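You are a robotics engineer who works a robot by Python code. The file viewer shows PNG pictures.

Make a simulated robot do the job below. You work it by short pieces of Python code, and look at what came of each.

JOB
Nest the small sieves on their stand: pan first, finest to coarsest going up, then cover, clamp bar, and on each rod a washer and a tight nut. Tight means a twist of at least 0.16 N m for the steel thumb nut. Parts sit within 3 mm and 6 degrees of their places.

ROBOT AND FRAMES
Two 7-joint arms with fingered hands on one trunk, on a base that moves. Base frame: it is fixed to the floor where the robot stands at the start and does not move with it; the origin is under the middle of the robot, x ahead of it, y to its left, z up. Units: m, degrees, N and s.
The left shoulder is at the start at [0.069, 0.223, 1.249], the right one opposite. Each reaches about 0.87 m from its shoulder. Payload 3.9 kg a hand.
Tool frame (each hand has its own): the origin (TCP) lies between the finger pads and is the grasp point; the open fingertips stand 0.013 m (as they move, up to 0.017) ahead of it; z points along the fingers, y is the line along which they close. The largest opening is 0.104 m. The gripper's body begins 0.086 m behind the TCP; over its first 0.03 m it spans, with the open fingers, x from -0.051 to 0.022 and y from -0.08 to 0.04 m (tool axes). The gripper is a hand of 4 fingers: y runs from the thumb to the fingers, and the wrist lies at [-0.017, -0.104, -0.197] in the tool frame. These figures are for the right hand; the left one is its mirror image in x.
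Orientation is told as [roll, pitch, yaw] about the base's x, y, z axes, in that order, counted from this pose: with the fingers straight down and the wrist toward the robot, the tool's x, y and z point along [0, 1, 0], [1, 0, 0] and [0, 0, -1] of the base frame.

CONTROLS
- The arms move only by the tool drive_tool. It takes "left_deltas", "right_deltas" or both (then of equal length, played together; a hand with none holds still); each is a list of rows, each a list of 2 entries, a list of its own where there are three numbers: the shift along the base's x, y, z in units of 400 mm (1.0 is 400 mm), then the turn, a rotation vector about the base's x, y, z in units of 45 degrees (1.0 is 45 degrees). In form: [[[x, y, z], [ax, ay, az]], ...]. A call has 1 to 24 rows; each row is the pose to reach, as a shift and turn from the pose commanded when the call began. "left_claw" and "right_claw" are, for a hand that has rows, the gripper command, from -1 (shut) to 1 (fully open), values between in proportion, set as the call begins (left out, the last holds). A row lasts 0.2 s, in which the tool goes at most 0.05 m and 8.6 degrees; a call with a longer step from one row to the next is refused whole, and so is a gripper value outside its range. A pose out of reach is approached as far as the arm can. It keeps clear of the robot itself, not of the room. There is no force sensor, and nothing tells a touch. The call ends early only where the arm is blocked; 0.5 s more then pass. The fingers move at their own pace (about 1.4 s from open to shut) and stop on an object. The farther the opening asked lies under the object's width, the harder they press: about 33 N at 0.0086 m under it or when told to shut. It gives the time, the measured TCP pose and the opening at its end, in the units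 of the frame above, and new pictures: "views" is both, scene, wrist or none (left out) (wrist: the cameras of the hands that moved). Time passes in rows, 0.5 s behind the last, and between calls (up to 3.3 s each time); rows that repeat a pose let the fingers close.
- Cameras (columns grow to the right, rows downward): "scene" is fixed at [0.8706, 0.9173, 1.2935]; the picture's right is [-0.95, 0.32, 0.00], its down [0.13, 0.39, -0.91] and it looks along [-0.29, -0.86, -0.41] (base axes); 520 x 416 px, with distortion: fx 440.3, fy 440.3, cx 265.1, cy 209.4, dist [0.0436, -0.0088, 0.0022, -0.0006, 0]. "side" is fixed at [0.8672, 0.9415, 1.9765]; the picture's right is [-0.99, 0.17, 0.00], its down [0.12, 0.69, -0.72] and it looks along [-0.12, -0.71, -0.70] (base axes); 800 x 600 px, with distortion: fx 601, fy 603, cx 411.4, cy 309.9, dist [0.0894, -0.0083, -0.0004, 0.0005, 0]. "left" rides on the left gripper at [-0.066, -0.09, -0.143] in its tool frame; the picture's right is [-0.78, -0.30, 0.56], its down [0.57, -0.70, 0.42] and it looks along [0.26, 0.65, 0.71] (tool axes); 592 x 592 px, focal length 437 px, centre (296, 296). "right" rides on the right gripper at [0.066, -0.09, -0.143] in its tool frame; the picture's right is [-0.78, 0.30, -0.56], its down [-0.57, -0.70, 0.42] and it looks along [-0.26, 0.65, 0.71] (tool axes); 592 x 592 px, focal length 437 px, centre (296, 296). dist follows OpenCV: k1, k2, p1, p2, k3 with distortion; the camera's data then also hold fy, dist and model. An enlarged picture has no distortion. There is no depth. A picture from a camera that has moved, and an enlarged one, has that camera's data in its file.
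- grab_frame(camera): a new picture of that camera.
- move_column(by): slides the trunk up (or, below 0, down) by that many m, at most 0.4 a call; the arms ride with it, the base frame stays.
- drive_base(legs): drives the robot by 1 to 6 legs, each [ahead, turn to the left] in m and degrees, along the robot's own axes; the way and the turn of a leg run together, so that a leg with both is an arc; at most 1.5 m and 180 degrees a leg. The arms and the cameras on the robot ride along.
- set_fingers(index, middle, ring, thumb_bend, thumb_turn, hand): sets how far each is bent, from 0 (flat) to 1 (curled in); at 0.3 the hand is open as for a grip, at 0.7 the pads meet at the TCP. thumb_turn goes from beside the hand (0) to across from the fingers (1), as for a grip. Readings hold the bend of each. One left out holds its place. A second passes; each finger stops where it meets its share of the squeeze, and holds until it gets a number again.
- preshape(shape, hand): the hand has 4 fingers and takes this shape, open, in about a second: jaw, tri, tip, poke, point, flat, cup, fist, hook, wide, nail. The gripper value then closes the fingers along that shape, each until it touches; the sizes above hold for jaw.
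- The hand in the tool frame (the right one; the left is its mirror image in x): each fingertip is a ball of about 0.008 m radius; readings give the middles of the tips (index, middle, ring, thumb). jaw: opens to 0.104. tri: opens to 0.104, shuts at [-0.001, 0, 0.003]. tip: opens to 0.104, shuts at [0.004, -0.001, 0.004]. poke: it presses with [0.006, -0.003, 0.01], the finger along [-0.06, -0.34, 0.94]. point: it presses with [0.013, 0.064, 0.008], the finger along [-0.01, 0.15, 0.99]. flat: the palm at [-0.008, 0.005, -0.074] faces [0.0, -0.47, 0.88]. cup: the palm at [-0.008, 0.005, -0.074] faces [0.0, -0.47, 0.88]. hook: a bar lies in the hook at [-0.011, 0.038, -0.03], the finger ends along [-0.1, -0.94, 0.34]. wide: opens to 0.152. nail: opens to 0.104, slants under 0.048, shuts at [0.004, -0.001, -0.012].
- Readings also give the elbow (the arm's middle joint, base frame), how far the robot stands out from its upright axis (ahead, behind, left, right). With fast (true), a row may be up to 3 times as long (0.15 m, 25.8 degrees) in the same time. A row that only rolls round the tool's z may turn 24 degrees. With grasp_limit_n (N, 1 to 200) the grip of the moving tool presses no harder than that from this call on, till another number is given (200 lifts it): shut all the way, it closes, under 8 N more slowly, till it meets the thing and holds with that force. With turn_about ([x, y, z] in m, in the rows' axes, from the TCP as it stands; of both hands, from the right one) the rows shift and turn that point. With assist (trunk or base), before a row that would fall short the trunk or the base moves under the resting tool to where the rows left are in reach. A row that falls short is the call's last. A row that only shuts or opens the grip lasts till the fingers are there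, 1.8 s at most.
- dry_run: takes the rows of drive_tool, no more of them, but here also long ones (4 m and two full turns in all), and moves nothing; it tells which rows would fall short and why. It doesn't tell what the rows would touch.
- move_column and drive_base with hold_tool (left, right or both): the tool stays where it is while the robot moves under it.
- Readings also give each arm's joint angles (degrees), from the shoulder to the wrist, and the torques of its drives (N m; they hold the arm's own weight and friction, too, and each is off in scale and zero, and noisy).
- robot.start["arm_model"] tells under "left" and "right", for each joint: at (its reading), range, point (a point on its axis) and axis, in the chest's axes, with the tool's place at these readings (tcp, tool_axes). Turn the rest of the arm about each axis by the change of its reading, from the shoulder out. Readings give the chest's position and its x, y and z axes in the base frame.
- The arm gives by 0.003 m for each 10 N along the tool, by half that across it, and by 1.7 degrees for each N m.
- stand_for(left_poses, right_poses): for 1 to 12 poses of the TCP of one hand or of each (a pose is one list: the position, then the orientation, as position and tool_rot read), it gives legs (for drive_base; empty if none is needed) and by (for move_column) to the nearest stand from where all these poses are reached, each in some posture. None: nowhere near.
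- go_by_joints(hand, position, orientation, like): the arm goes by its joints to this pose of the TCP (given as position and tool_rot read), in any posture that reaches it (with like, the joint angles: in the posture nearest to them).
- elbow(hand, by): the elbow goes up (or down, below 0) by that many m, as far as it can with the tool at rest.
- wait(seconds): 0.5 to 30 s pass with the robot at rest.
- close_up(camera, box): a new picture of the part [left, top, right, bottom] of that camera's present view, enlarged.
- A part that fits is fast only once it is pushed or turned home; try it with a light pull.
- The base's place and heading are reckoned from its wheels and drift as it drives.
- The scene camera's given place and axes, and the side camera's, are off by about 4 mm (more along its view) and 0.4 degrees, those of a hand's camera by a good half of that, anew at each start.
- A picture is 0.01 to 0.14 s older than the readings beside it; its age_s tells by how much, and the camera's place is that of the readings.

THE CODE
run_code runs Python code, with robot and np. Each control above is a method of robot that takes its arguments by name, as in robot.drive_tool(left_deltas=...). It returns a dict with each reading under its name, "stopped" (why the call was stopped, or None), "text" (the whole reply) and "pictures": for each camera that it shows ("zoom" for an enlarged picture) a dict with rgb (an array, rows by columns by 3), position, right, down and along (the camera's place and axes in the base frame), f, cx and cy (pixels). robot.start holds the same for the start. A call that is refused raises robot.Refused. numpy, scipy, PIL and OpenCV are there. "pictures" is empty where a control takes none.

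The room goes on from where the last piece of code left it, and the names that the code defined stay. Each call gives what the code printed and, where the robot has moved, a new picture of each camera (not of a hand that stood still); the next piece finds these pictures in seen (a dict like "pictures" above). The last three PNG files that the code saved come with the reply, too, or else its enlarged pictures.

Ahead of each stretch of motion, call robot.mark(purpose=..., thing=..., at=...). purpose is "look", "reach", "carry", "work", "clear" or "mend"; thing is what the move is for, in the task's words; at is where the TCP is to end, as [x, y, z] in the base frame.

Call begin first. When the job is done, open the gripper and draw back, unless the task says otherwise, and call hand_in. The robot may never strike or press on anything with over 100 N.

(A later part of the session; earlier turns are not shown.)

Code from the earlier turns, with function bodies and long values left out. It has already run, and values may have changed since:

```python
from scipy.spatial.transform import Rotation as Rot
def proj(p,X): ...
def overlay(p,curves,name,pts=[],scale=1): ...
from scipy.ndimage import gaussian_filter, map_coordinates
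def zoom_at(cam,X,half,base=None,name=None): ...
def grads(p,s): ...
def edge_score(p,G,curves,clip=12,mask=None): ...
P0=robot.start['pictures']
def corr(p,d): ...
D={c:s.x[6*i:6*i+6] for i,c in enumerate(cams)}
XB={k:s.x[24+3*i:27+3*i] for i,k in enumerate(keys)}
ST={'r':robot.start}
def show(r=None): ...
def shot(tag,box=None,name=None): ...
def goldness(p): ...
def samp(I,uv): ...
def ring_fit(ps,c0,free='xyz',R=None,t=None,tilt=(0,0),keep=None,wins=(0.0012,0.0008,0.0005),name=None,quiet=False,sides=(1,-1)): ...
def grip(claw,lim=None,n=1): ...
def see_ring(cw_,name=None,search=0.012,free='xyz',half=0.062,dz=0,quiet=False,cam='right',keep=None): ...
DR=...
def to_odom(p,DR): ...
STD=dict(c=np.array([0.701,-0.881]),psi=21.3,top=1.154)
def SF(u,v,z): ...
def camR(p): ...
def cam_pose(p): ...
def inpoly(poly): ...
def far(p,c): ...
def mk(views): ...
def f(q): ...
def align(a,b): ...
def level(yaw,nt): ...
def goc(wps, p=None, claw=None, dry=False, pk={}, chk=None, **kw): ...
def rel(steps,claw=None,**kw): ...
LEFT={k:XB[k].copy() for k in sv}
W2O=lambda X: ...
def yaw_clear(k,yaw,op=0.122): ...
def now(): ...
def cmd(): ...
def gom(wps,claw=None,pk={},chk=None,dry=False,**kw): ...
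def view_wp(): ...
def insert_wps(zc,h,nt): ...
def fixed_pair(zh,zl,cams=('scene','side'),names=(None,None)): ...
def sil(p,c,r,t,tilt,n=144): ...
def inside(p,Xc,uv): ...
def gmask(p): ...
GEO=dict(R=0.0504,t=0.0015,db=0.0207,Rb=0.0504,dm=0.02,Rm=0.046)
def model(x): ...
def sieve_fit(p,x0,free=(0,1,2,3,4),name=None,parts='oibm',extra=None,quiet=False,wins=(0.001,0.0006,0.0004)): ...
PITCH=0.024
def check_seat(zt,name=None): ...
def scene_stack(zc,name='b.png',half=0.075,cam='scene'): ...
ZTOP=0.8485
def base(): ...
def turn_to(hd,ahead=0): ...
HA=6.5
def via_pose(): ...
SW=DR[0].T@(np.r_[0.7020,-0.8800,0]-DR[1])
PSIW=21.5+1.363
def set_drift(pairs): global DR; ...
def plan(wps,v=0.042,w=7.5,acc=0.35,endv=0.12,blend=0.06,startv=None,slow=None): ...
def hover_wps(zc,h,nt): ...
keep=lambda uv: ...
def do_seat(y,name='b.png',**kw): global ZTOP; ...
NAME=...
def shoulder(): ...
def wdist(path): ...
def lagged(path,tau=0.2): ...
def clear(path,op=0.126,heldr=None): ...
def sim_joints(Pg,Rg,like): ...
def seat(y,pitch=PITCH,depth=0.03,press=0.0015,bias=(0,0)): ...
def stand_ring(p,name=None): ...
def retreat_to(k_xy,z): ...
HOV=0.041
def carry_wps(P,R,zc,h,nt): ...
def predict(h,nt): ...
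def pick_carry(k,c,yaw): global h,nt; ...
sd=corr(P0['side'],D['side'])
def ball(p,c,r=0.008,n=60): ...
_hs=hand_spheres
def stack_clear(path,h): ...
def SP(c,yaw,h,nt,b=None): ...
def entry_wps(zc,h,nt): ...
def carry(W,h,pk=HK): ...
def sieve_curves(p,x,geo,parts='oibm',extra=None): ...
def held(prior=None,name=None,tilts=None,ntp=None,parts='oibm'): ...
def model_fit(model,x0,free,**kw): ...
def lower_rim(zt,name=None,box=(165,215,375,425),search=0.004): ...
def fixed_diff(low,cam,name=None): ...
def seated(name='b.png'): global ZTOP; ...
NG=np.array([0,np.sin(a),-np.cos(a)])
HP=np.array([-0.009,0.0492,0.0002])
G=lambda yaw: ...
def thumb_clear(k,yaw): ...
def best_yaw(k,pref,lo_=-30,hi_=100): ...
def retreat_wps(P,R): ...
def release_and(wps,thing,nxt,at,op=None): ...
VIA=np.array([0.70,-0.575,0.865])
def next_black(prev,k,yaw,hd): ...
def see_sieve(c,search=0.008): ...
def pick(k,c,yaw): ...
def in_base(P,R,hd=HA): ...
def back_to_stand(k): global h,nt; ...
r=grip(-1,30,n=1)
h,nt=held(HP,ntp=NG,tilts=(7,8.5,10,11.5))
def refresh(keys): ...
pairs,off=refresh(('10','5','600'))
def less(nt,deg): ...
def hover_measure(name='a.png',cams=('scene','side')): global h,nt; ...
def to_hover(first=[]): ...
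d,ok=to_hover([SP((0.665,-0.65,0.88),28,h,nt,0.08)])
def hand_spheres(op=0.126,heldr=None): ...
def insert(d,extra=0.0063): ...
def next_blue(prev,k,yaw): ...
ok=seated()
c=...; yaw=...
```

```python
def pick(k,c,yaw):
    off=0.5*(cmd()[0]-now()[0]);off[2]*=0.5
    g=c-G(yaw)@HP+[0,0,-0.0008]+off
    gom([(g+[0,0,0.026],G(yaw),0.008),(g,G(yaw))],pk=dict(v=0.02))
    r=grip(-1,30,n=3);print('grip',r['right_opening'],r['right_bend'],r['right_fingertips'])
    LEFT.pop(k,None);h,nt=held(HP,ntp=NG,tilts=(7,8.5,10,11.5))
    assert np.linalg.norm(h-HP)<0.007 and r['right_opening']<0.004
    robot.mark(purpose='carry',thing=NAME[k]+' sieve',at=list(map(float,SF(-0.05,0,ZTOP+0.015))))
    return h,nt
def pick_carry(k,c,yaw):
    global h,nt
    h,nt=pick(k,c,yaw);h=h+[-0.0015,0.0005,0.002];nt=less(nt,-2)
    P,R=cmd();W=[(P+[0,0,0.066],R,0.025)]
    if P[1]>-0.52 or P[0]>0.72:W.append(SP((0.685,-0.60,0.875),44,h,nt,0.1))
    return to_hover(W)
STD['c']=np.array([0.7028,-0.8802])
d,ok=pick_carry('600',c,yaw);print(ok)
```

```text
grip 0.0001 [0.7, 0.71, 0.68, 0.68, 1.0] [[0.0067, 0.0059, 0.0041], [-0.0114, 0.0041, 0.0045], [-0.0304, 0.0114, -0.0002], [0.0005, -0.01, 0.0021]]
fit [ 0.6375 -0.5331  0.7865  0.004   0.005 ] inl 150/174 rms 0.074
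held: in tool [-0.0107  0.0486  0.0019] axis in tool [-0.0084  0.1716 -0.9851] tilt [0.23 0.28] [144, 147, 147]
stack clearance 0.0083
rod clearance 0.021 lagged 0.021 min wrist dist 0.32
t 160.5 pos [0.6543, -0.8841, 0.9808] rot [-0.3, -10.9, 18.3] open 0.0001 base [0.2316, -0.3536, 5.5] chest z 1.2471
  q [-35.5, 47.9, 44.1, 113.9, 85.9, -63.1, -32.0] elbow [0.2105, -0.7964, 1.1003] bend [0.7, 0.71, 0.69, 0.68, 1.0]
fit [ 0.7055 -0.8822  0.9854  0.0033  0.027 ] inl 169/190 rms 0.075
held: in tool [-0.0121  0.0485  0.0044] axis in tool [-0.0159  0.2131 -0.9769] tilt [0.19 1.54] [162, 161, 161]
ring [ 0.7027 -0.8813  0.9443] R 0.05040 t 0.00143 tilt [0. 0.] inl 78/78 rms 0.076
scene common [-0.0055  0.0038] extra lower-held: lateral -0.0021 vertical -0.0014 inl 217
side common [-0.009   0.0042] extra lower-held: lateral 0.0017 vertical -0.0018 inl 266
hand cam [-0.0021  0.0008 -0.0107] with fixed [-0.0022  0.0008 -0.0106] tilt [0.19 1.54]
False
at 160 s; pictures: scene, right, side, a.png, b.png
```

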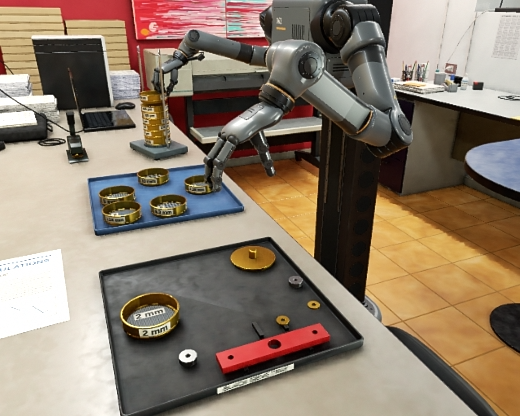

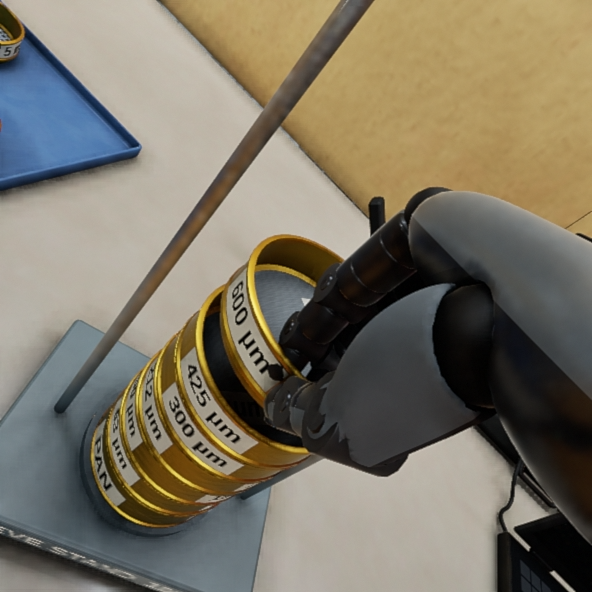

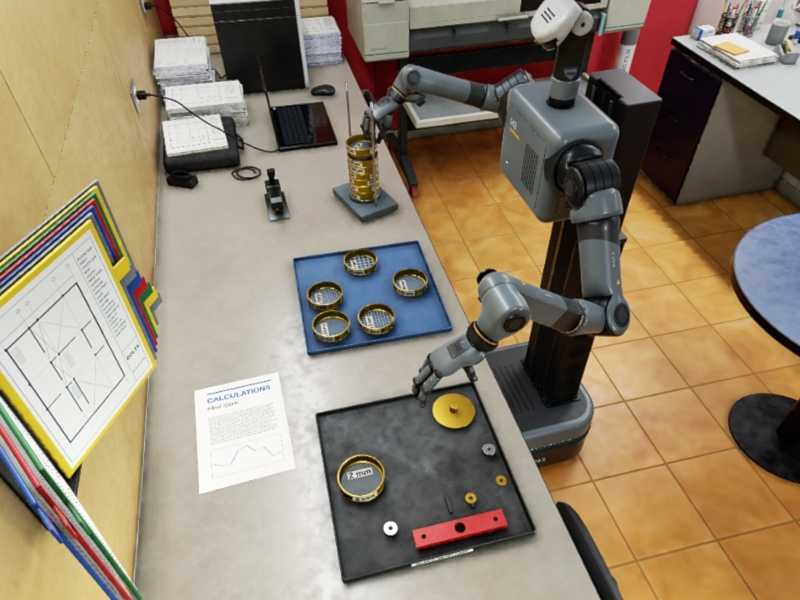

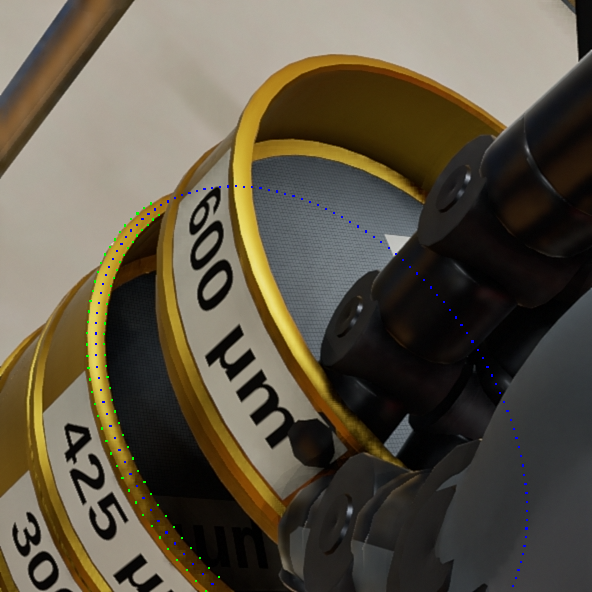

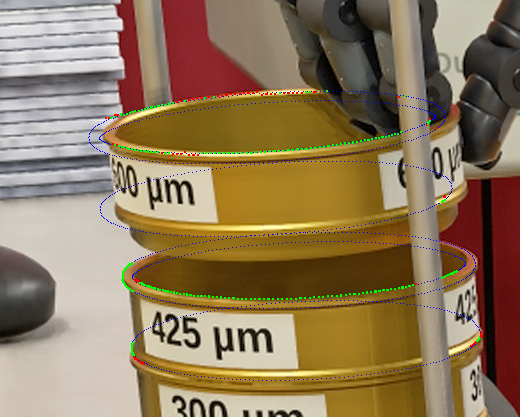

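```python
import inspect
COM={'scene':np.array([-0.0085,0.004]),'side':np.array([-0.0085,0.004])}
def fixed_diff(low,cam,name=None):
    hx=held.x;c=hx[:3];tl=hx[5:];ax=held.n
    z=to_odom(corr(zoom_at(cam,DR[0].T@(c-[0.007,0,0.018]-DR[1]),0.062,corr(P0[cam],D[cam])),D[cam]),DR);z['rgb']=z['rgb'].copy()
    v=c-z['position'];v/=np.linalg.norm(v);e1=np.cross([0,0,1.],v);e1/=np.linalg.norm(e1);e2=np.cross(v,e1)
    gm=goldness(z).astype(float);t=GEO['t']
    def model(x):
        oh=e1*x[0]+e2*x[1];ol=oh+e1*x[2]+e2*x[3];M=[]
        for cc,r_,tl_,kind in ((c+oh,GEO['R'],tl,'top'),(c+oh-ax*GEO['db'],GEO['Rb'],tl,'bead'),(low+ol,GEO['R'],(0,0),'low'),(low+ol-[0,0,GEO['db']],GEO['Rb'],(0,0),'bead')):
            Xo,Xm,N=sil(z,cc,r_,t,tl_,240);a=(Xm-cc)@e1/r_;b=(Xm-cc)[:,:2]@v[:2]/np.linalg.norm(v[:2])/r_
            k={'top':(b>-0.3),'bead':(b<0.1)&(b>-0.35),'low':(b<0.35)&(b>-0.3)}[kind]
            M.append((z,Xo,lambda uv,X,k=k,Xm=Xm:k&(samp(gm,proj(z,Xm))>0.5),True))
            if kind in('top','low'):M.append((z,Xm-N*t,lambda uv,X,b=b,Xm=Xm:(b<-0.2)&(samp(gm,proj(z,Xm))>0.5),True))
        return M
    Gd=grads(z,1.5);cur=[m[1] for m in model(np.zeros(4))];out=[]
    S=sorted(((edge_score(z,Gd,[X+e1*a+e2*b for X in (cur[0],cur[1])],clip=6),a,b) for a in COM[cam][0]+np.arange(-0.005,0.0051,0.001) for b in COM[cam][1]+np.arange(-0.0035,0.0036,0.0007)),reverse=True)
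    for s_,a,b in S[:4]:
        x=model_fit(model,[a,b,0.001,-0.001],[0,1,2,3],wins=(0.0014,0.001),fs=0.15,quiet=True);out.append((model_fit.inl,x))
    x=model_fit(model,max(out,key=lambda t:t[0])[1],[0,1,2,3],wins=(0.0008,),names=[name] if name else None,fs=0.15,quiet=True)
    print(cam,'common',x[:2],'extra lower-held: lateral %.4f vertical %.4f'%(x[2],x[3]),'inl',model_fit.inl);return e1,e2,x[2:]
d,ok=hover_measure();print(ok)
```

```text
fit [ 0.7055 -0.8822  0.9855  0.0029  0.0274] inl 170/191 rms 0.078
held: in tool [-0.0121  0.0485  0.0043] axis in tool [-0.0157  0.2137 -0.9768] tilt [0.17 1.57] [161, 163, 165]
ring [ 0.7027 -0.8813  0.9443] R 0.05040 t 0.00143 tilt [0. 0.] inl 78/78 rms 0.074
scene common [-0.0091  0.0044] extra lower-held: lateral 0.0017 vertical -0.0017 inl 297
side common [-0.0089  0.0041] extra lower-held: lateral 0.0017 vertical -0.0018 inl 274
hand cam [-0.002   0.0008 -0.0108] with fixed [-0.0007  0.0006 -0.0117] tilt [0.17 1.57]
True
at 160 s; pictures: a.png, b.png
```

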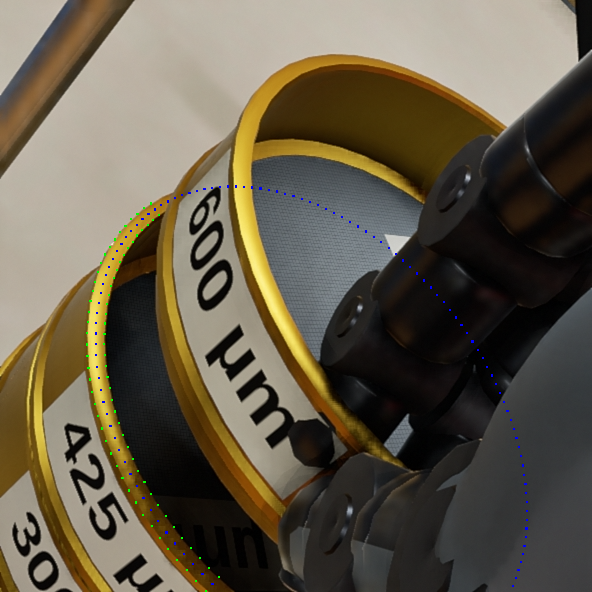

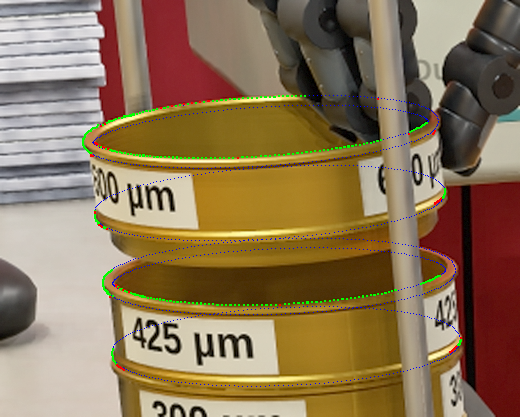

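```python
HP[2]=-0.0005
insert(d);ok=seated();print(ok)
if ok:
    yaw=best_yaw('1.18',42);c=next_blue('600','1.18',yaw)
def stack_profile(cam='scene',name=None):
    n=int(round((ZTOP-0.8245)/PITCH));out=[];bp=corr(P0[cam],D[cam])
    for i in range(n+1):
        c=np.r_[SW[:2],0.8245+i*PITCH]
        z=corr(zoom_at(cam,c+[-0.007,0,0.003],0.07,bp),D[cam]);v=c-z['position'];v/=np.linalg.norm(v);e1=np.cross([0,0,1.],v);e1/=np.linalg.norm(e1);e2=np.cross(v,e1);gm=goldness(z).astype(float)
        def model(x):
            cc=c+e1*x[0]+e2*x[1]-[0,0,0.012];M=[]
            for dz in (-0.003,0,0.003):
                pass
            Xs=[np.array([cc+sg*e1*0.0509+[0,0,t] for t in np.linspace(-0.005,0.005,9)]) for sg in (1,-1)]
            return [(z,X,None,False) for X in Xs]
        Gd=grads(z,1.2);g=np.arange(-0.014,-0.002,0.0002);s=[edge_score(z,Gd,[m[1] for m in model([a,0.004])],clip=15) for a in g]
        out.append(g[int(np.argmax(s))])
    return np.array(out)*1000
print(stack_profile('side'))
scene_stack(0.88,'c.png',0.13,'side')
```

```text
insert [-0.001   0.0005] -0.019007476713897003
fit [ 0.7022 -0.8817  0.9665  0.0087  0.0084] inl 144/162 rms 0.077
held: in tool [-0.0123  0.0484  0.0034] axis in tool [-0.016   0.194  -0.9809] tilt [0.5  0.48] [133, 135, 131]
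slip [-0.0002 -0.0001 -0.0009] rim [ 0.7022 -0.8817  0.9665] expected z 0.9685 tilt 0.69 tq [0.46, 11.44, 9.55, 4.0, -0.4, 0.51, -0.07]
True
1.18 yaw 42.0 thumb clear 0.0129
rod clearance 0.0374 lagged 0.0374 min wrist dist 0.36
opened 0.0351
t 169.2 pos [0.8388, -0.29, 0.8225] rot [0.1, -10.4, 42.1] open 0.0352 base [0.2316, -0.3536, 5.5] chest z 1.2476
  q [21.6, 12.7, -36.3, 86.2, 18.9, -47.9, 5.7] elbow [0.4608, -0.5911, 0.9932] bend [0.57, 0.57, 0.57, 0.56, 1.0]
fit [ 0.8802 -0.2651  0.7886  0.      0.    ] inl 203/208 rms 0.074
[-0.0003 -0.0007  0.0012]
[-3.8 -4.  -4.2 -4.8 -5.2 -5.8 -6.4]
at 169 s; pictures: scene, right, side, b.png, a.png, c.png
```

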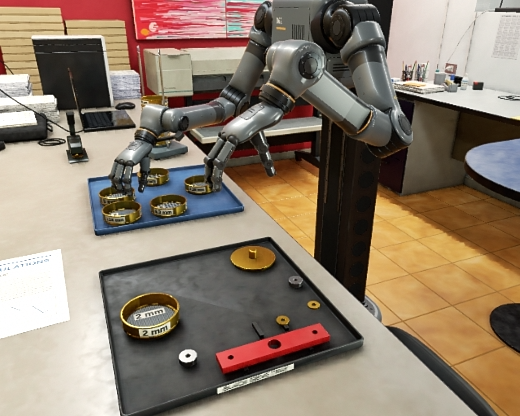

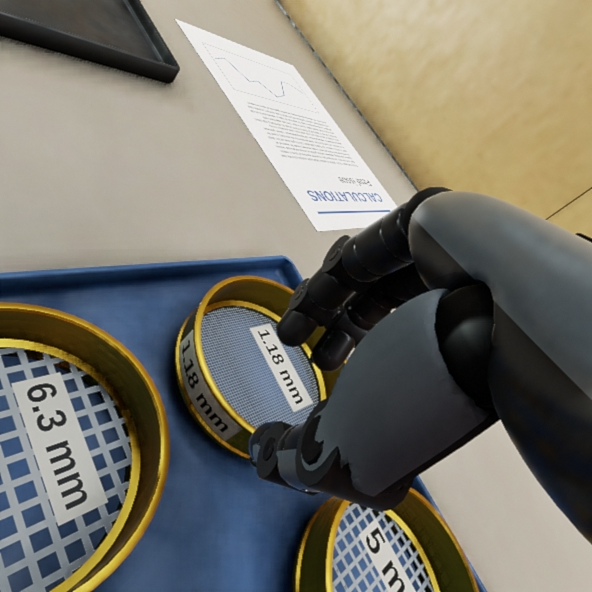

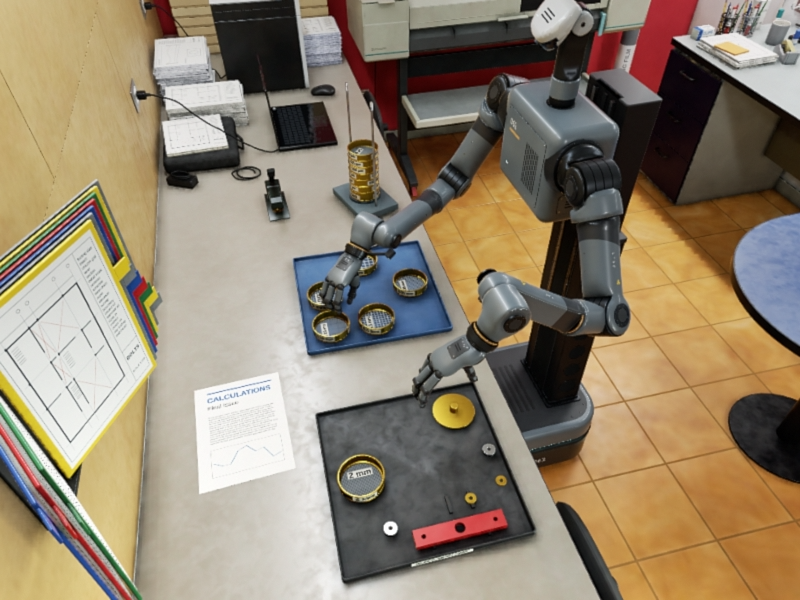

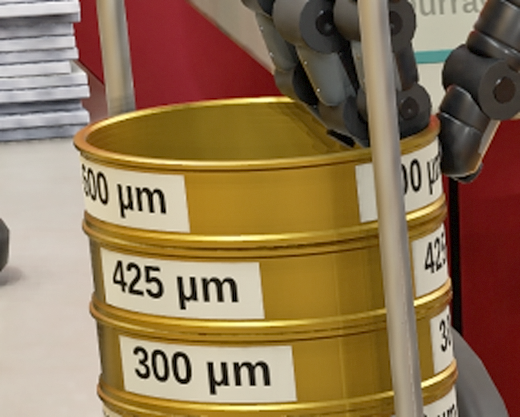

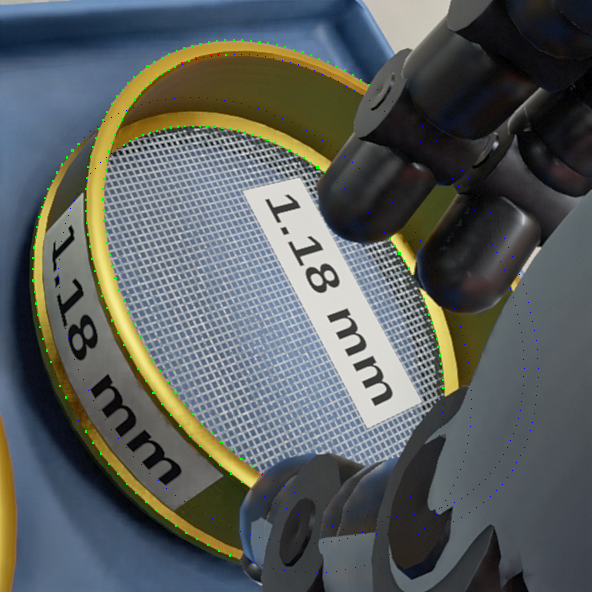

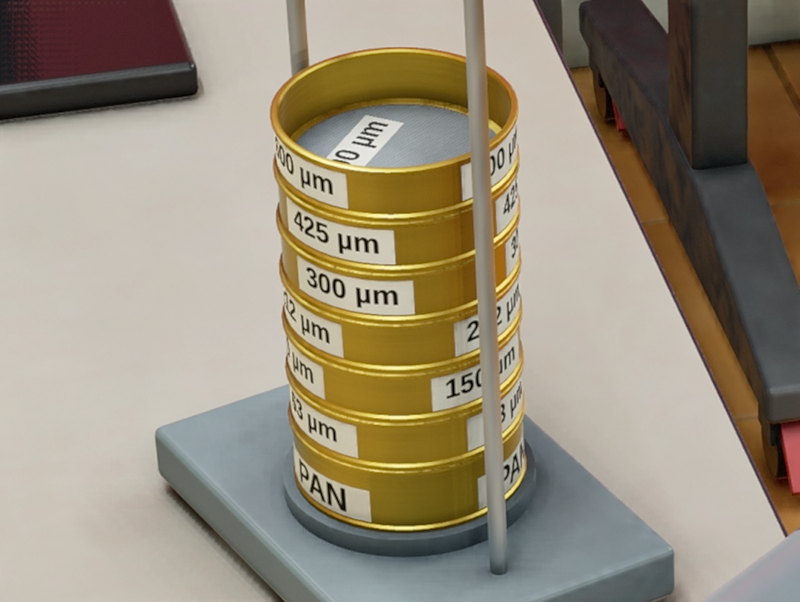

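```python
def lat_of(cam,c,r_,hz=0.005,rng=0.006,half=0.07,sides=(1,-1)):
    bp=corr(P0[cam],D[cam]);z=corr(zoom_at(cam,c,half,bp),D[cam]);v=c-z['position'];v/=np.linalg.norm(v);e1=np.cross([0,0,1.],v);e1/=np.linalg.norm(e1)
    Gd=grads(z,1.2);g=np.arange(-rng,rng,0.0001);out=[]
    for sg in sides:
        s=[edge_score(z,Gd,[np.array([c+e1*(a+sg*r_)+[0,0,t] for t in np.linspace(-hz,hz,15)])],clip=25) for a in g];out.append(s)
    return g[int(np.argmax(np.sum(out,0)))]*1000
A0=np.array([0.7135,-0.8775]);ps=np.radians(PSIW);vv=np.array([-np.sin(ps),np.cos(ps)])*0.078
def profile(cams=('side',)):
    n=int(round((ZTOP-0.8245)/PITCH))
    for cam in cams:
        nr=[lat_of(cam,np.r_[A0+vv,z],0.004,0.01,half=0.04) for z in (0.81,1.07,1.12)];fr=[lat_of(cam,np.r_[A0-vv,z],0.004,0.01,half=0.04) for z in (1.07,1.12)]
        sl=(np.mean(nr[1:])-nr[0])/(1.095-0.81);ax=lambda z:0.5*(np.mean(nr[1:])+np.mean(fr))+sl*(z-1.095)
        ring=lat_of(cam,np.r_[A0,0.789],0.0568,0.003)
        lv=[lat_of(cam,np.r_[A0,0.8135+i*PITCH],0.0509)-ax(0.8135+i*PITCH) for i in range(n+1)]
        print(cam,'near rod',np.round(nr,1),'far',np.round(fr,1),'ring',round(ring-ax(0.789),1),'levels',np.round(lv,1))
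    return lv
lv=profile()
z=zoom_at('side',np.r_[A0,1.08],0.09,sd,'a.png')
```

```text
side near rod [ 0.6  0.  -0.1] far [0.4 0.3] ring 0.9 levels [-0.5 -0.7 -1.  -1.2 -2.1 -2.5 -3. ]
at 169 s; pictures: a.png
```

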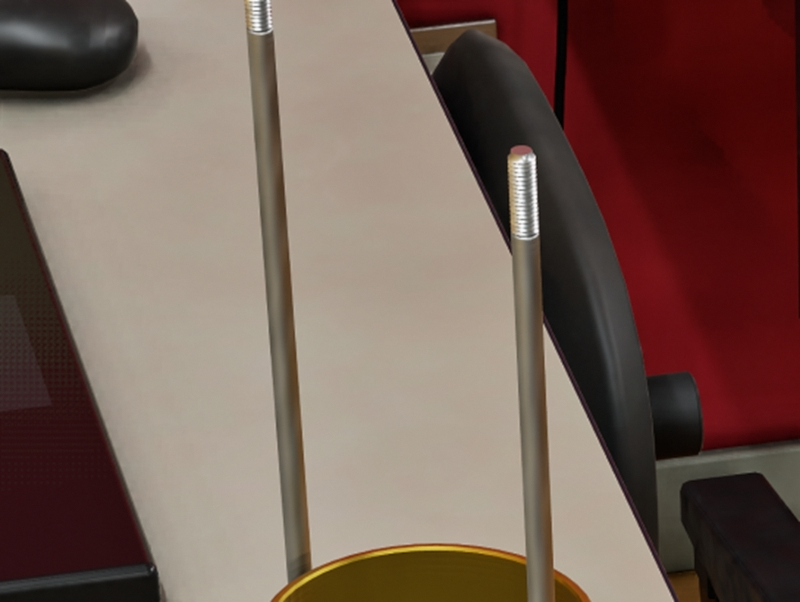

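```python
STD['c']=np.array([0.7015,-0.8810])
d,ok=pick_carry('1.18',c,yaw);print(ok)
def v_profile(name='c.png'):
    p=shot('prof',[0,200,392,592]);n=int(round((ZTOP-0.8245)/PITCH));gm=goldness(p).astype(float);rod=SF(0,0.078,0)[:2]
    def rodm(x):
        M=[];zs=np.linspace(0.795,ZTOP+0.02,60);C=np.c_[rod[0]+0*zs,rod[1]+0*zs,zs]+np.outer(x[0]+x[1]*(zs-0.785)/0.2,SF(0,1,0)-SF(0,0,0))
        N=np.cross([0,0,1.],C-p['position']);N/=np.linalg.norm(N,axis=1)[:,None]
        return [(p,C+sg*N*0.004,None,False) for sg in(1,-1)]
    Gd=grads(p,1.2);a,b=max(((a,b) for a in np.arange(-0.004,0.0041,0.0005) for b in np.arange(-0.003,0.0031,0.0005)),key=lambda q:edge_score(p,Gd,[m[1] for m in rodm(q)],clip=8))
    xr=model_fit(rodm,[a,b],[0,1],wins=(0.001,0.0006),quiet=True);out=[];cur=[m[1] for m in rodm(xr)]
    ev=SF(0,1,0)-SF(0,0,0)
    for i in range(n+1):
        zc=0.8245+i*PITCH-0.0105
        def wall(a):
            c=SF(0,0,zc)+ev*a;w=(c-p['position'])[:2];L=np.linalg.norm(w);w/=L;s=0.0509/L;t=np.array([-w[1],w[0]])*np.sqrt(1-s*s)-w*s
            return np.array([np.r_[c[:2]+t*0.0509,zc+dz] for dz in np.linspace(-0.004,0.004,12)])
        g=np.arange(-0.005,0.0051,0.0001);Gg=np.gradient(gaussian_filter(gm,1.0));Gd2=[(Gg[1]*100,Gg[0]*100)]
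        a=g[int(np.argmax([edge_score(p,Gd2,[wall(a)],clip=60) for a in g]))];cur.append(wall(a))
        out.append((a-(xr[0]+xr[1]*(zc-0.785)/0.2))*1000)
    overlay(p,cur,name);print('rod',xr*1000,'levels v (mm, + toward the near rod)',np.round(out,1));return out
vp=v_profile()
```

```text
grip 0.0 [0.7, 0.72, 0.7, 0.68, 1.0] [[0.0066, 0.0051, 0.0039], [-0.0106, 0.0022, 0.0019], [-0.0306, 0.0095, 0.0003], [0.0004, -0.0101, 0.0024]]
fit [ 0.8782 -0.2684  0.7877 -0.009   0.0073] inl 152/167 rms 0.068
held: in tool [-0.0103  0.0468 -0.002 ] axis in tool [-0.0003  0.1824 -0.9832] tilt [-0.52  0.42] [143, 144, 145]
stack clearance 0.0074
rod clearance 0.021 lagged 0.021 min wrist dist 0.34
t 179.6 pos [0.6537, -0.8852, 0.9997] rot [0.2, -11.5, 17.8] open 0.0 base [0.2316, -0.3536, 5.5] chest z 1.2488
  q [-36.5, 49.1, 46.4, 114.7, 87.9, -63.7, -30.5] elbow [0.2068, -0.8011, 1.1127] bend [0.7, 0.72, 0.7, 0.67, 1.0]
fit [ 0.7033 -0.8821  1.0065 -0.0022  0.0294] inl 147/167 rms 0.075
held: in tool [-0.0117  0.0486  0.0025] axis in tool [-0.0022  0.2267 -0.974 ] tilt [-0.13  1.68] [140, 138, 112]
ring [ 0.6982 -0.8813  0.9694] R 0.05040 t 0.00143 tilt [0. 0.] inl 61/71 rms 0.080
scene common [-0.0084  0.005 ] extra lower-held: lateral 0.0031 vertical -0.0028 inl 263
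side common [-0.008   0.0044] extra lower-held: lateral 0.0029 vertical -0.0027 inl 262
hand cam [-0.0038  0.0009 -0.0073] with fixed [-0.0018  0.0007 -0.0086] tilt [-0.13  1.68]
True
rod [0.4598 0.3188] levels v (mm, + toward the near rod) [ 0.7  1.2  0.9  0.6  0.1 -2.3  0.1]
at 180 s; pictures: scene, right, side, a.png, b.png, c.png
```

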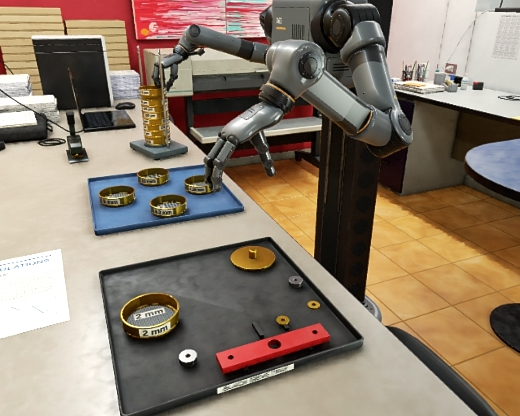

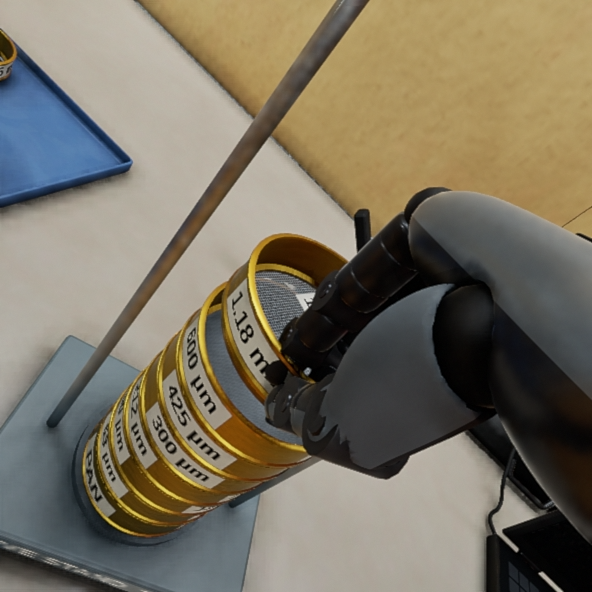

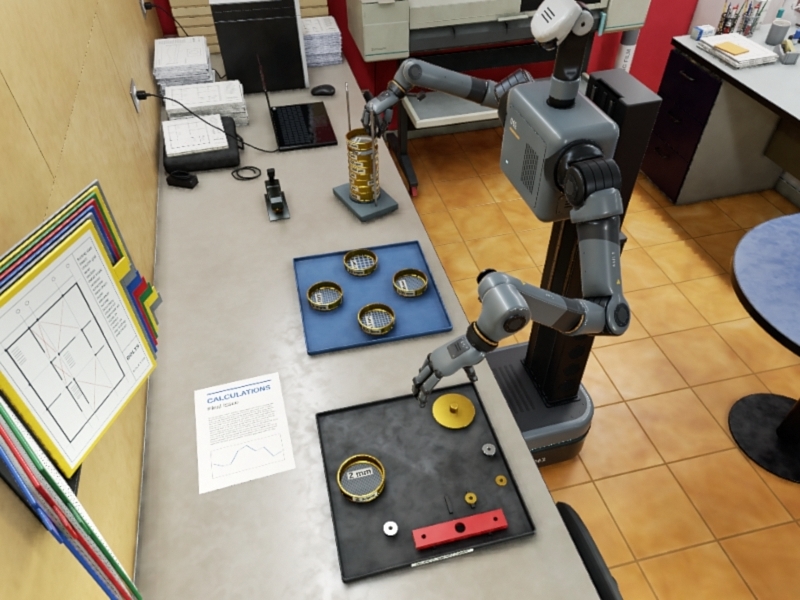

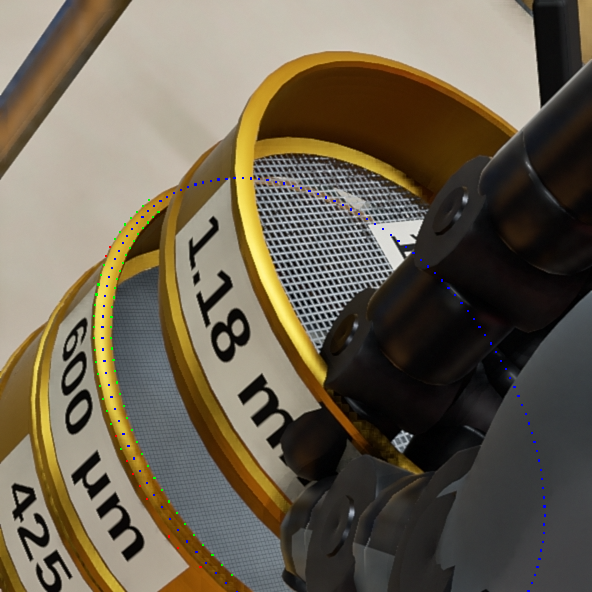

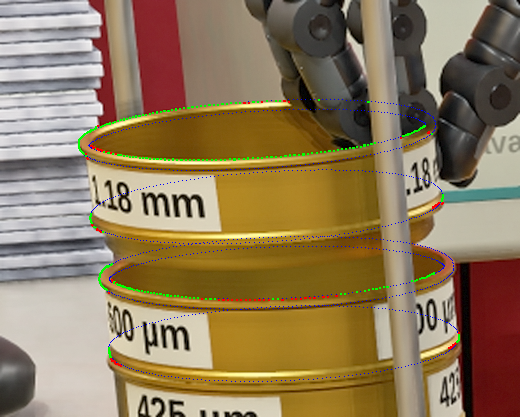

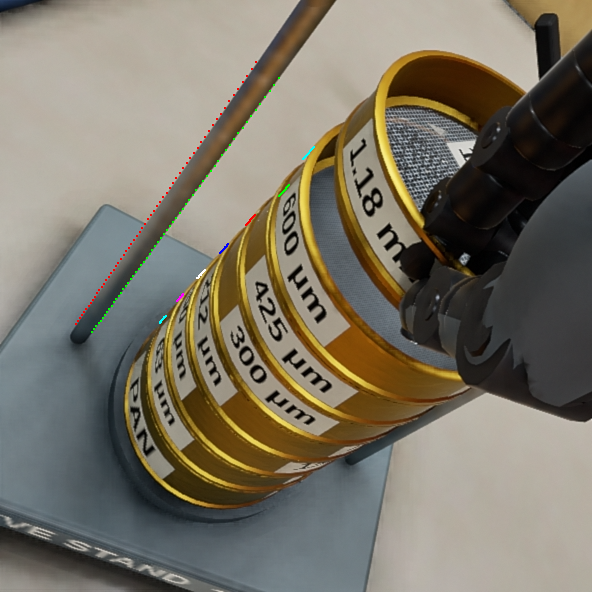

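```python
def hover_measure(name='a.png',cams=('scene','side')):
    global h,nt
    h,nt=held(h,ntp=nt,parts='oibms');y,y3=lower_rim(ZTOP,name);n_=ring_fit.inl;bot=held.x[:3]-held.n*0.0303
    low=0.7*y[:3]+0.3*y3[:3];d=low-bot
    ex=[fixed_diff(low,cam,'b.png' if cam=='scene' else None) for cam in cams]
    lat=np.mean([e[2][0] for e in ex]);ray_=held.x[:3]-held.p['position'];ray_/=np.linalg.norm(ray_)
    d2=d+ray_*np.clip(lat/(ray_@ex[0][0]),-0.005,0.005)*0.92
    tl=np.degrees(held.x[5:]);print('hand cam',d,'with fixed',d2,'tilt',tl.round(2))
    hover_measure.d=d2;return d2,n_>40 and abs(ex[0][2][0]-ex[-1][2][0])<0.001
def insert(d,extra=0.0063,slide=0):
    u=np.array([np.cos(np.radians(STD['psi'])),np.sin(np.radians(STD['psi']))]);lowfar=held.n[:2]@u
    dxy=d[:2]-u*0.0002;dz=d[2]-extra-0.05*max(lowfar,0)-0.0002
    assert np.linalg.norm(dxy)<0.0042 and -0.026<dz<-0.012,(dxy,dz)
    print('insert',dxy,dz)
    rows=[(*(dxy*a),dz*b) for a,b in [(0.6,0.04),(1,0.15),(1,0.33),(1,0.54),(1,0.75),(1,0.92),(1,1)]]
    if slide:rows+=[(*(dxy+u*slide*a),dz-0.0005) for a in ((0.35,0.75,1) if abs(slide)>0.002 else (1,))]
    return rel(rows)
d,ok=hover_measure(None)
insert(d,slide=0.0045);ok=seated();print(ok);lv=profile()
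```

```text
fit [ 0.7033 -0.8821  1.0066 -0.0029  0.0293] inl 145/167 rms 0.077
held: in tool [-0.0117  0.0485  0.0024] axis in tool [-0.0015  0.2269 -0.9739] tilt [-0.17  1.68] [139, 144, 80]
ring [ 0.6983 -0.8813  0.9692] R 0.05040 t 0.00143 tilt [0. 0.] inl 61/73 rms 0.082
scene common [-0.0085  0.0049] extra lower-held: lateral 0.0030 vertical -0.0026 inl 260
side common [-0.008   0.0043] extra lower-held: lateral 0.0027 vertical -0.0024 inl 264
hand cam [-0.0036  0.001  -0.0075] with fixed [-0.001   0.0006 -0.0092] tilt [-0.17  1.68]
insert [-0.0012  0.0006] -0.017092623427610622
fit [ 0.7063 -0.881   0.9911  0.0022  0.0079] inl 133/148 rms 0.078
held: in tool [-0.0126  0.0483  0.0003] axis in tool [-0.0011  0.207  -0.9783] tilt [0.12 0.45] [125, 116, 126]
slip [-0.0009 -0.0002 -0.0021] rim [ 0.7063 -0.881   0.9911] expected z 0.9925 tilt 0.47 tq [2.11, 11.54, 9.3, 4.05, -0.3, 0.94, -0.11]
True
side near rod [ 0.6 -0.1 -0.1] far [0.4 0.3] ring 0.7 levels [-0.4  0.   0.3  1.3  1.3  2.1  2.3  3.3]
at 182 s; pictures: scene, right, side, b.png
```

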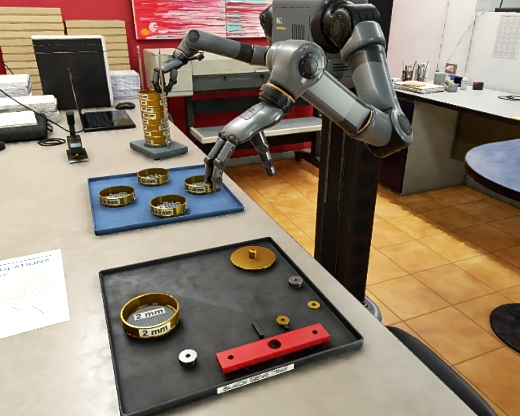

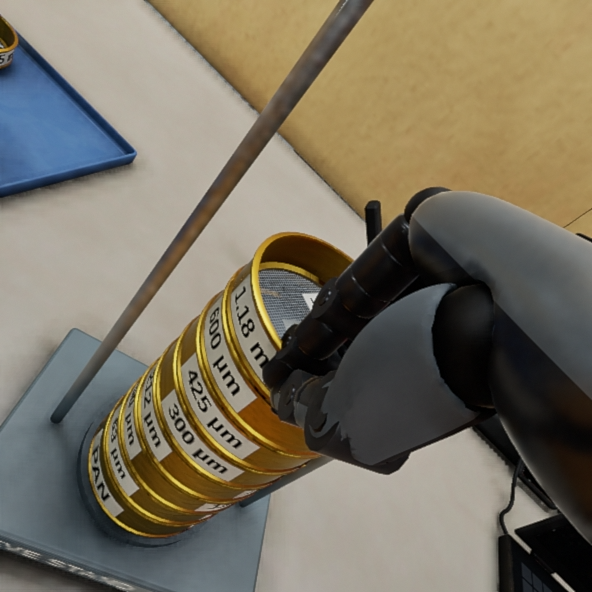

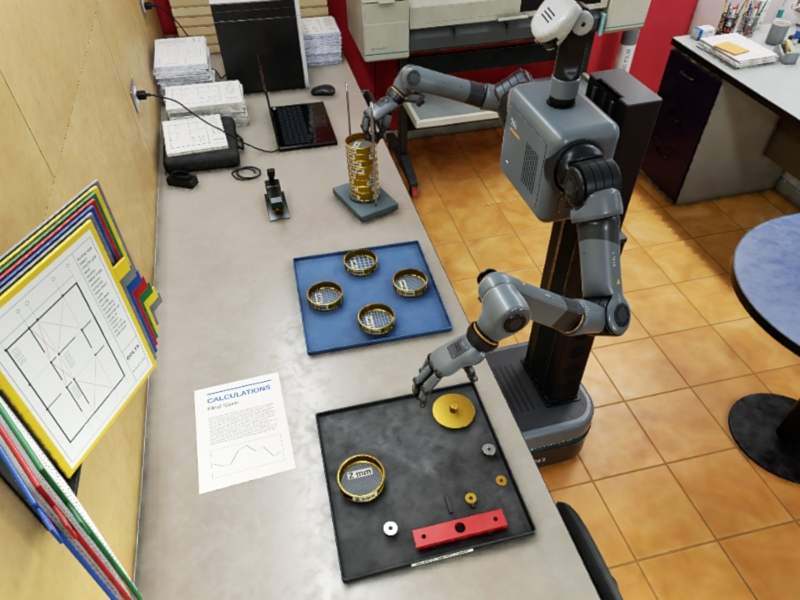

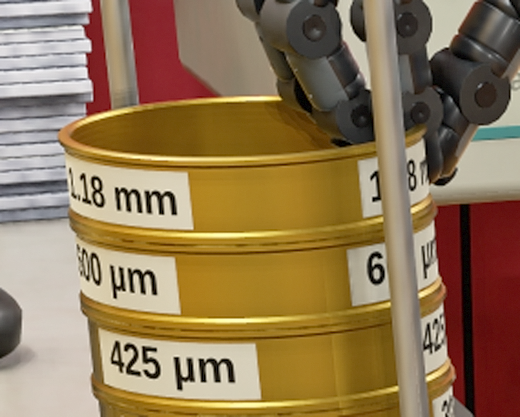

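```python
U=np.array([np.cos(np.radians(STD['psi'])),np.sin(np.radians(STD['psi'])),0])
robot.mark(purpose='mend',thing='1.18 mm sieve',at=list(map(float,cmd()[0]-U*0.003)))
r=rel([tuple(-U*0.0015),tuple(-U*0.0032)]);lv=profile();vp=v_profile()
```

```text
side near rod [ 0.6  0.  -0.1] far [0.4 0.3] ring 0.9 levels [-0.4  0.1  0.3  1.3  1.2  1.6  1.1 -0.9]
rod [-1.753   0.9366] levels v (mm, + toward the near rod) [-1.3  0.7  0.4 -0.  -0.5 -1.  -2.3 -3.6]
at 183 s; pictures: scene, side, c.png
```

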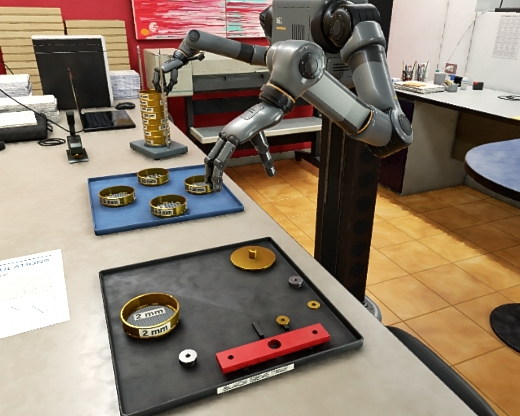

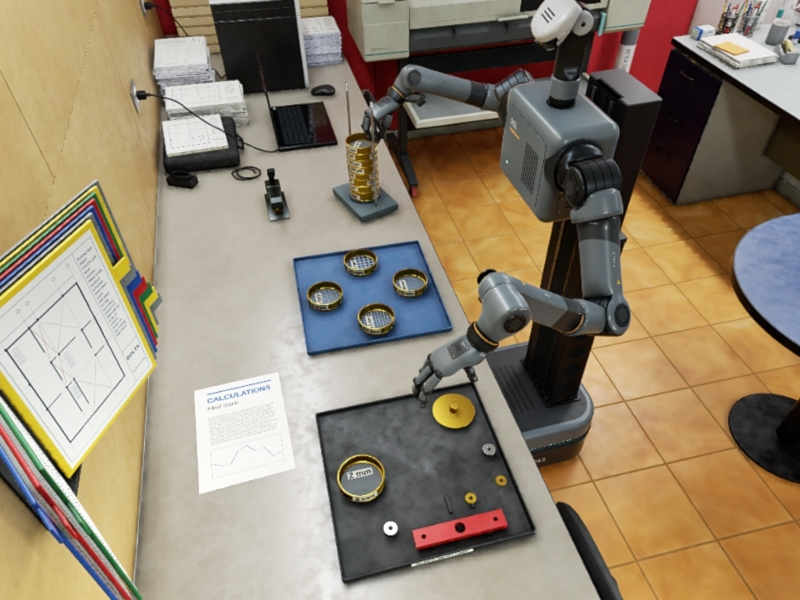

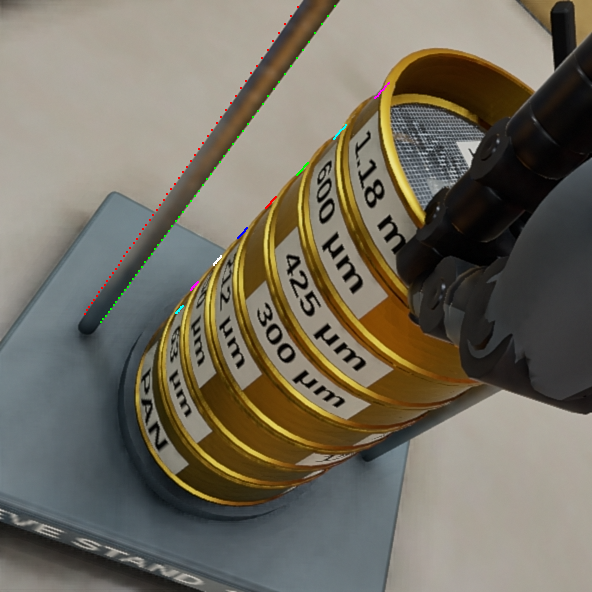

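```python
def v_profile(name='c.png'):
    p=shot('prof',[20,200,392,572]);n=int(round((ZTOP-0.8245)/PITCH));gm=gaussian_filter(goldness(p).astype(float),0.7);rod=SF(0,0.078,0)[:2];ev=SF(0,1,0)-SF(0,0,0)
    def rodm(x):
        zs=np.linspace(0.795,ZTOP+0.02,60);C=np.c_[rod[0]+0*zs,rod[1]+0*zs,zs]+np.outer(x[0]+x[1]*(zs-0.785)/0.2,ev)
        N=np.cross([0,0,1.],C-p['position']);N/=np.linalg.norm(N,axis=1)[:,None]
        return [(p,C+sg*N*0.004,None,False) for sg in(1,-1)]
    Gd=grads(p,1.2);a,b=max(((a,b) for a in np.arange(-0.004,0.0041,0.0005) for b in np.arange(-0.003,0.0031,0.0005)),key=lambda q:edge_score(p,Gd,[m[1] for m in rodm(q)],clip=8))
    xr=model_fit(rodm,[a,b],[0,1],wins=(0.001,0.0006),quiet=True);out=[];cur=[m[1] for m in rodm(xr)]
    for i in range(n+1):
        zc=0.8245+i*PITCH
        def wall(a):
            c=SF(0,0,zc)+ev*a;w=(c-p['position'])[:2];L=np.linalg.norm(w);w/=L;s=0.0518/L;t=np.array([-w[1],w[0]])*np.sqrt(1-s*s)-w*s
            return np.array([np.r_[c[:2]+t*0.0518,zc+dz] for dz in np.linspace(-0.003,0.003,12)])
        g=np.arange(0.006,-0.006,-0.0001);m=np.array([samp(gm,proj(p,wall(a))).max() for a in g]);a=g[np.argmax(m>0.5)];cur.append(wall(a))
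        out.append((a-(xr[0]+xr[1]*(zc-0.785)/0.2))*1000)
    overlay(p,cur,name);print('rod',xr*1000,'levels v (mm, + toward the near rod)',np.round(out,1));return out
vp=v_profile()
hh,_=held(h,ntp=nt);scene_stack(0.93,'b.png',0.10)
```

```text
rod [-1.7947  0.9802] levels v (mm, + toward the near rod) [ 0.3  0.2 -0.1 -0.7 -0.9 -1.3 -1.7 -2.2]
fit [ 0.7054 -0.8834  0.9913  0.002   0.0047] inl 131/150 rms 0.075
held: in tool [-0.0127  0.0486  0.0008] axis in tool [-0.0023  0.2066 -0.9784] tilt [0.11 0.27] [125, 126, 123]
at 183 s; pictures: c.png, b.png
```

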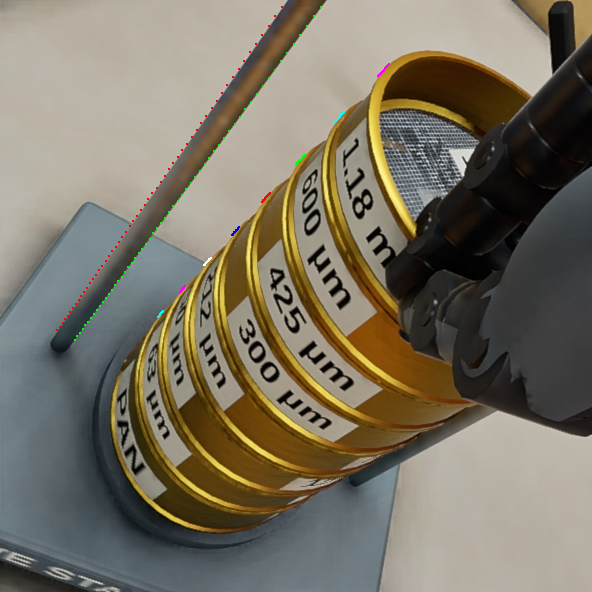

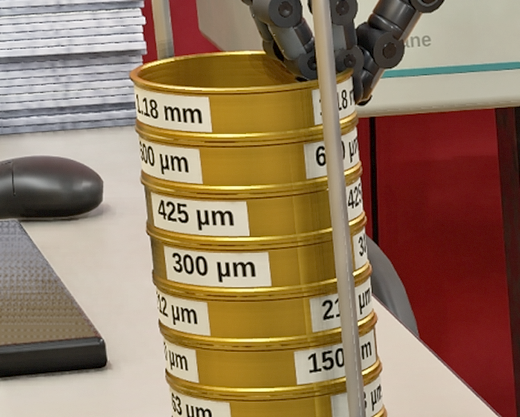

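```python
def insert(d,extra=0.0063,slide=None):
    u=np.array([np.cos(np.radians(STD['psi'])),np.sin(np.radians(STD['psi']))]);lowfar=held.n[:2]@u
    dxy=d[:2]-u*0.0002;dz=d[2]-extra-0.05*max(lowfar,0)-0.0002
    assert np.linalg.norm(dxy)<0.0045 and -0.026<dz<-0.012,(dxy,dz)
    print('insert',dxy,dz,'slide',slide)
    rows=[(*(dxy*a),dz*b) for a,b in [(0.6,0.04),(1,0.15),(1,0.33),(1,0.54),(1,0.75),(1,0.92),(1,1)]]
    if slide is not None and np.linalg.norm(slide)>0.0008:rows+=[(*(dxy+slide*a),dz-0.0003) for a in (0.5,1)]
    return rel(rows)
def top_offset():
    e=profile()[-1];v=v_profile(None)[-1];a=np.radians(STD['psi']+6.2);u=(e+v*np.sin(a))/np.cos(a)
    print('top offset u %.1f v %.1f'%(u,v));return (SF(u*1e-3,v*1e-3,0)-SF(0,0,0))[:2]
_ov=overlay
def overlay(p,curves,name,pts=[],scale=1):
    if name:_ov(p,curves,name,pts,scale)
def next_black(prev,k,yaw,hd):
    c=W2O(XB[k])-[0.003,0.005,0.002];g=c-G(yaw)@HP
    release_and(retreat_wps(*cmd())+[((0.635,-0.68,0.865),G(30),0.08),(VIA,G(max(yaw-(hd-HA),5)))],NAME[prev]+' sieve',NAME[k]+' sieve',g);show()
    turn_to(hd)
    gom([(g+[-0.03,-0.04,0.068],G(yaw),0.04),(g+[0,0,0.045],G(yaw))],pk=dict(v=0.046));show()
    return see_sieve(c,0.014)
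yaw=60;c=next_black('1.18','2',yaw,80)
```

```text
rod clearance 0.0381 lagged 0.0381 min wrist dist 0.32
opened 0.0328
t 187.9 pos [0.7002, -0.5742, 0.8653] rot [0.2, -9.8, 5.1] open 0.0337 base [0.2316, -0.3536, 5.5] chest z 1.2472
  q [-24.6, 12.8, -10.7, 129.9, -0.2, -57.9, 12.2] elbow [0.2225, -0.6313, 0.9791] bend [0.57, 0.58, 0.57, 0.58, 1.0]
t 194.9 pos [0.829, 0.1761, 0.8235] rot [0.0, -10.1, 59.8] open 0.0338 base [0.2277, -0.3534, 81.5] chest z 1.2475
  q [11.0, 24.7, 10.0, 77.3, 11.5, -46.7, 14.7] elbow [0.5935, -0.253, 0.9974] bend [0.57, 0.58, 0.57, 0.58, 1.0]
fit [0.8634 0.2115 0.7868 0.     0.    ] inl 181/203 rms 0.075
[ 0.0018 -0.0019 -0.0007]
at 195 s; pictures: scene, right, left, side, a.png
```

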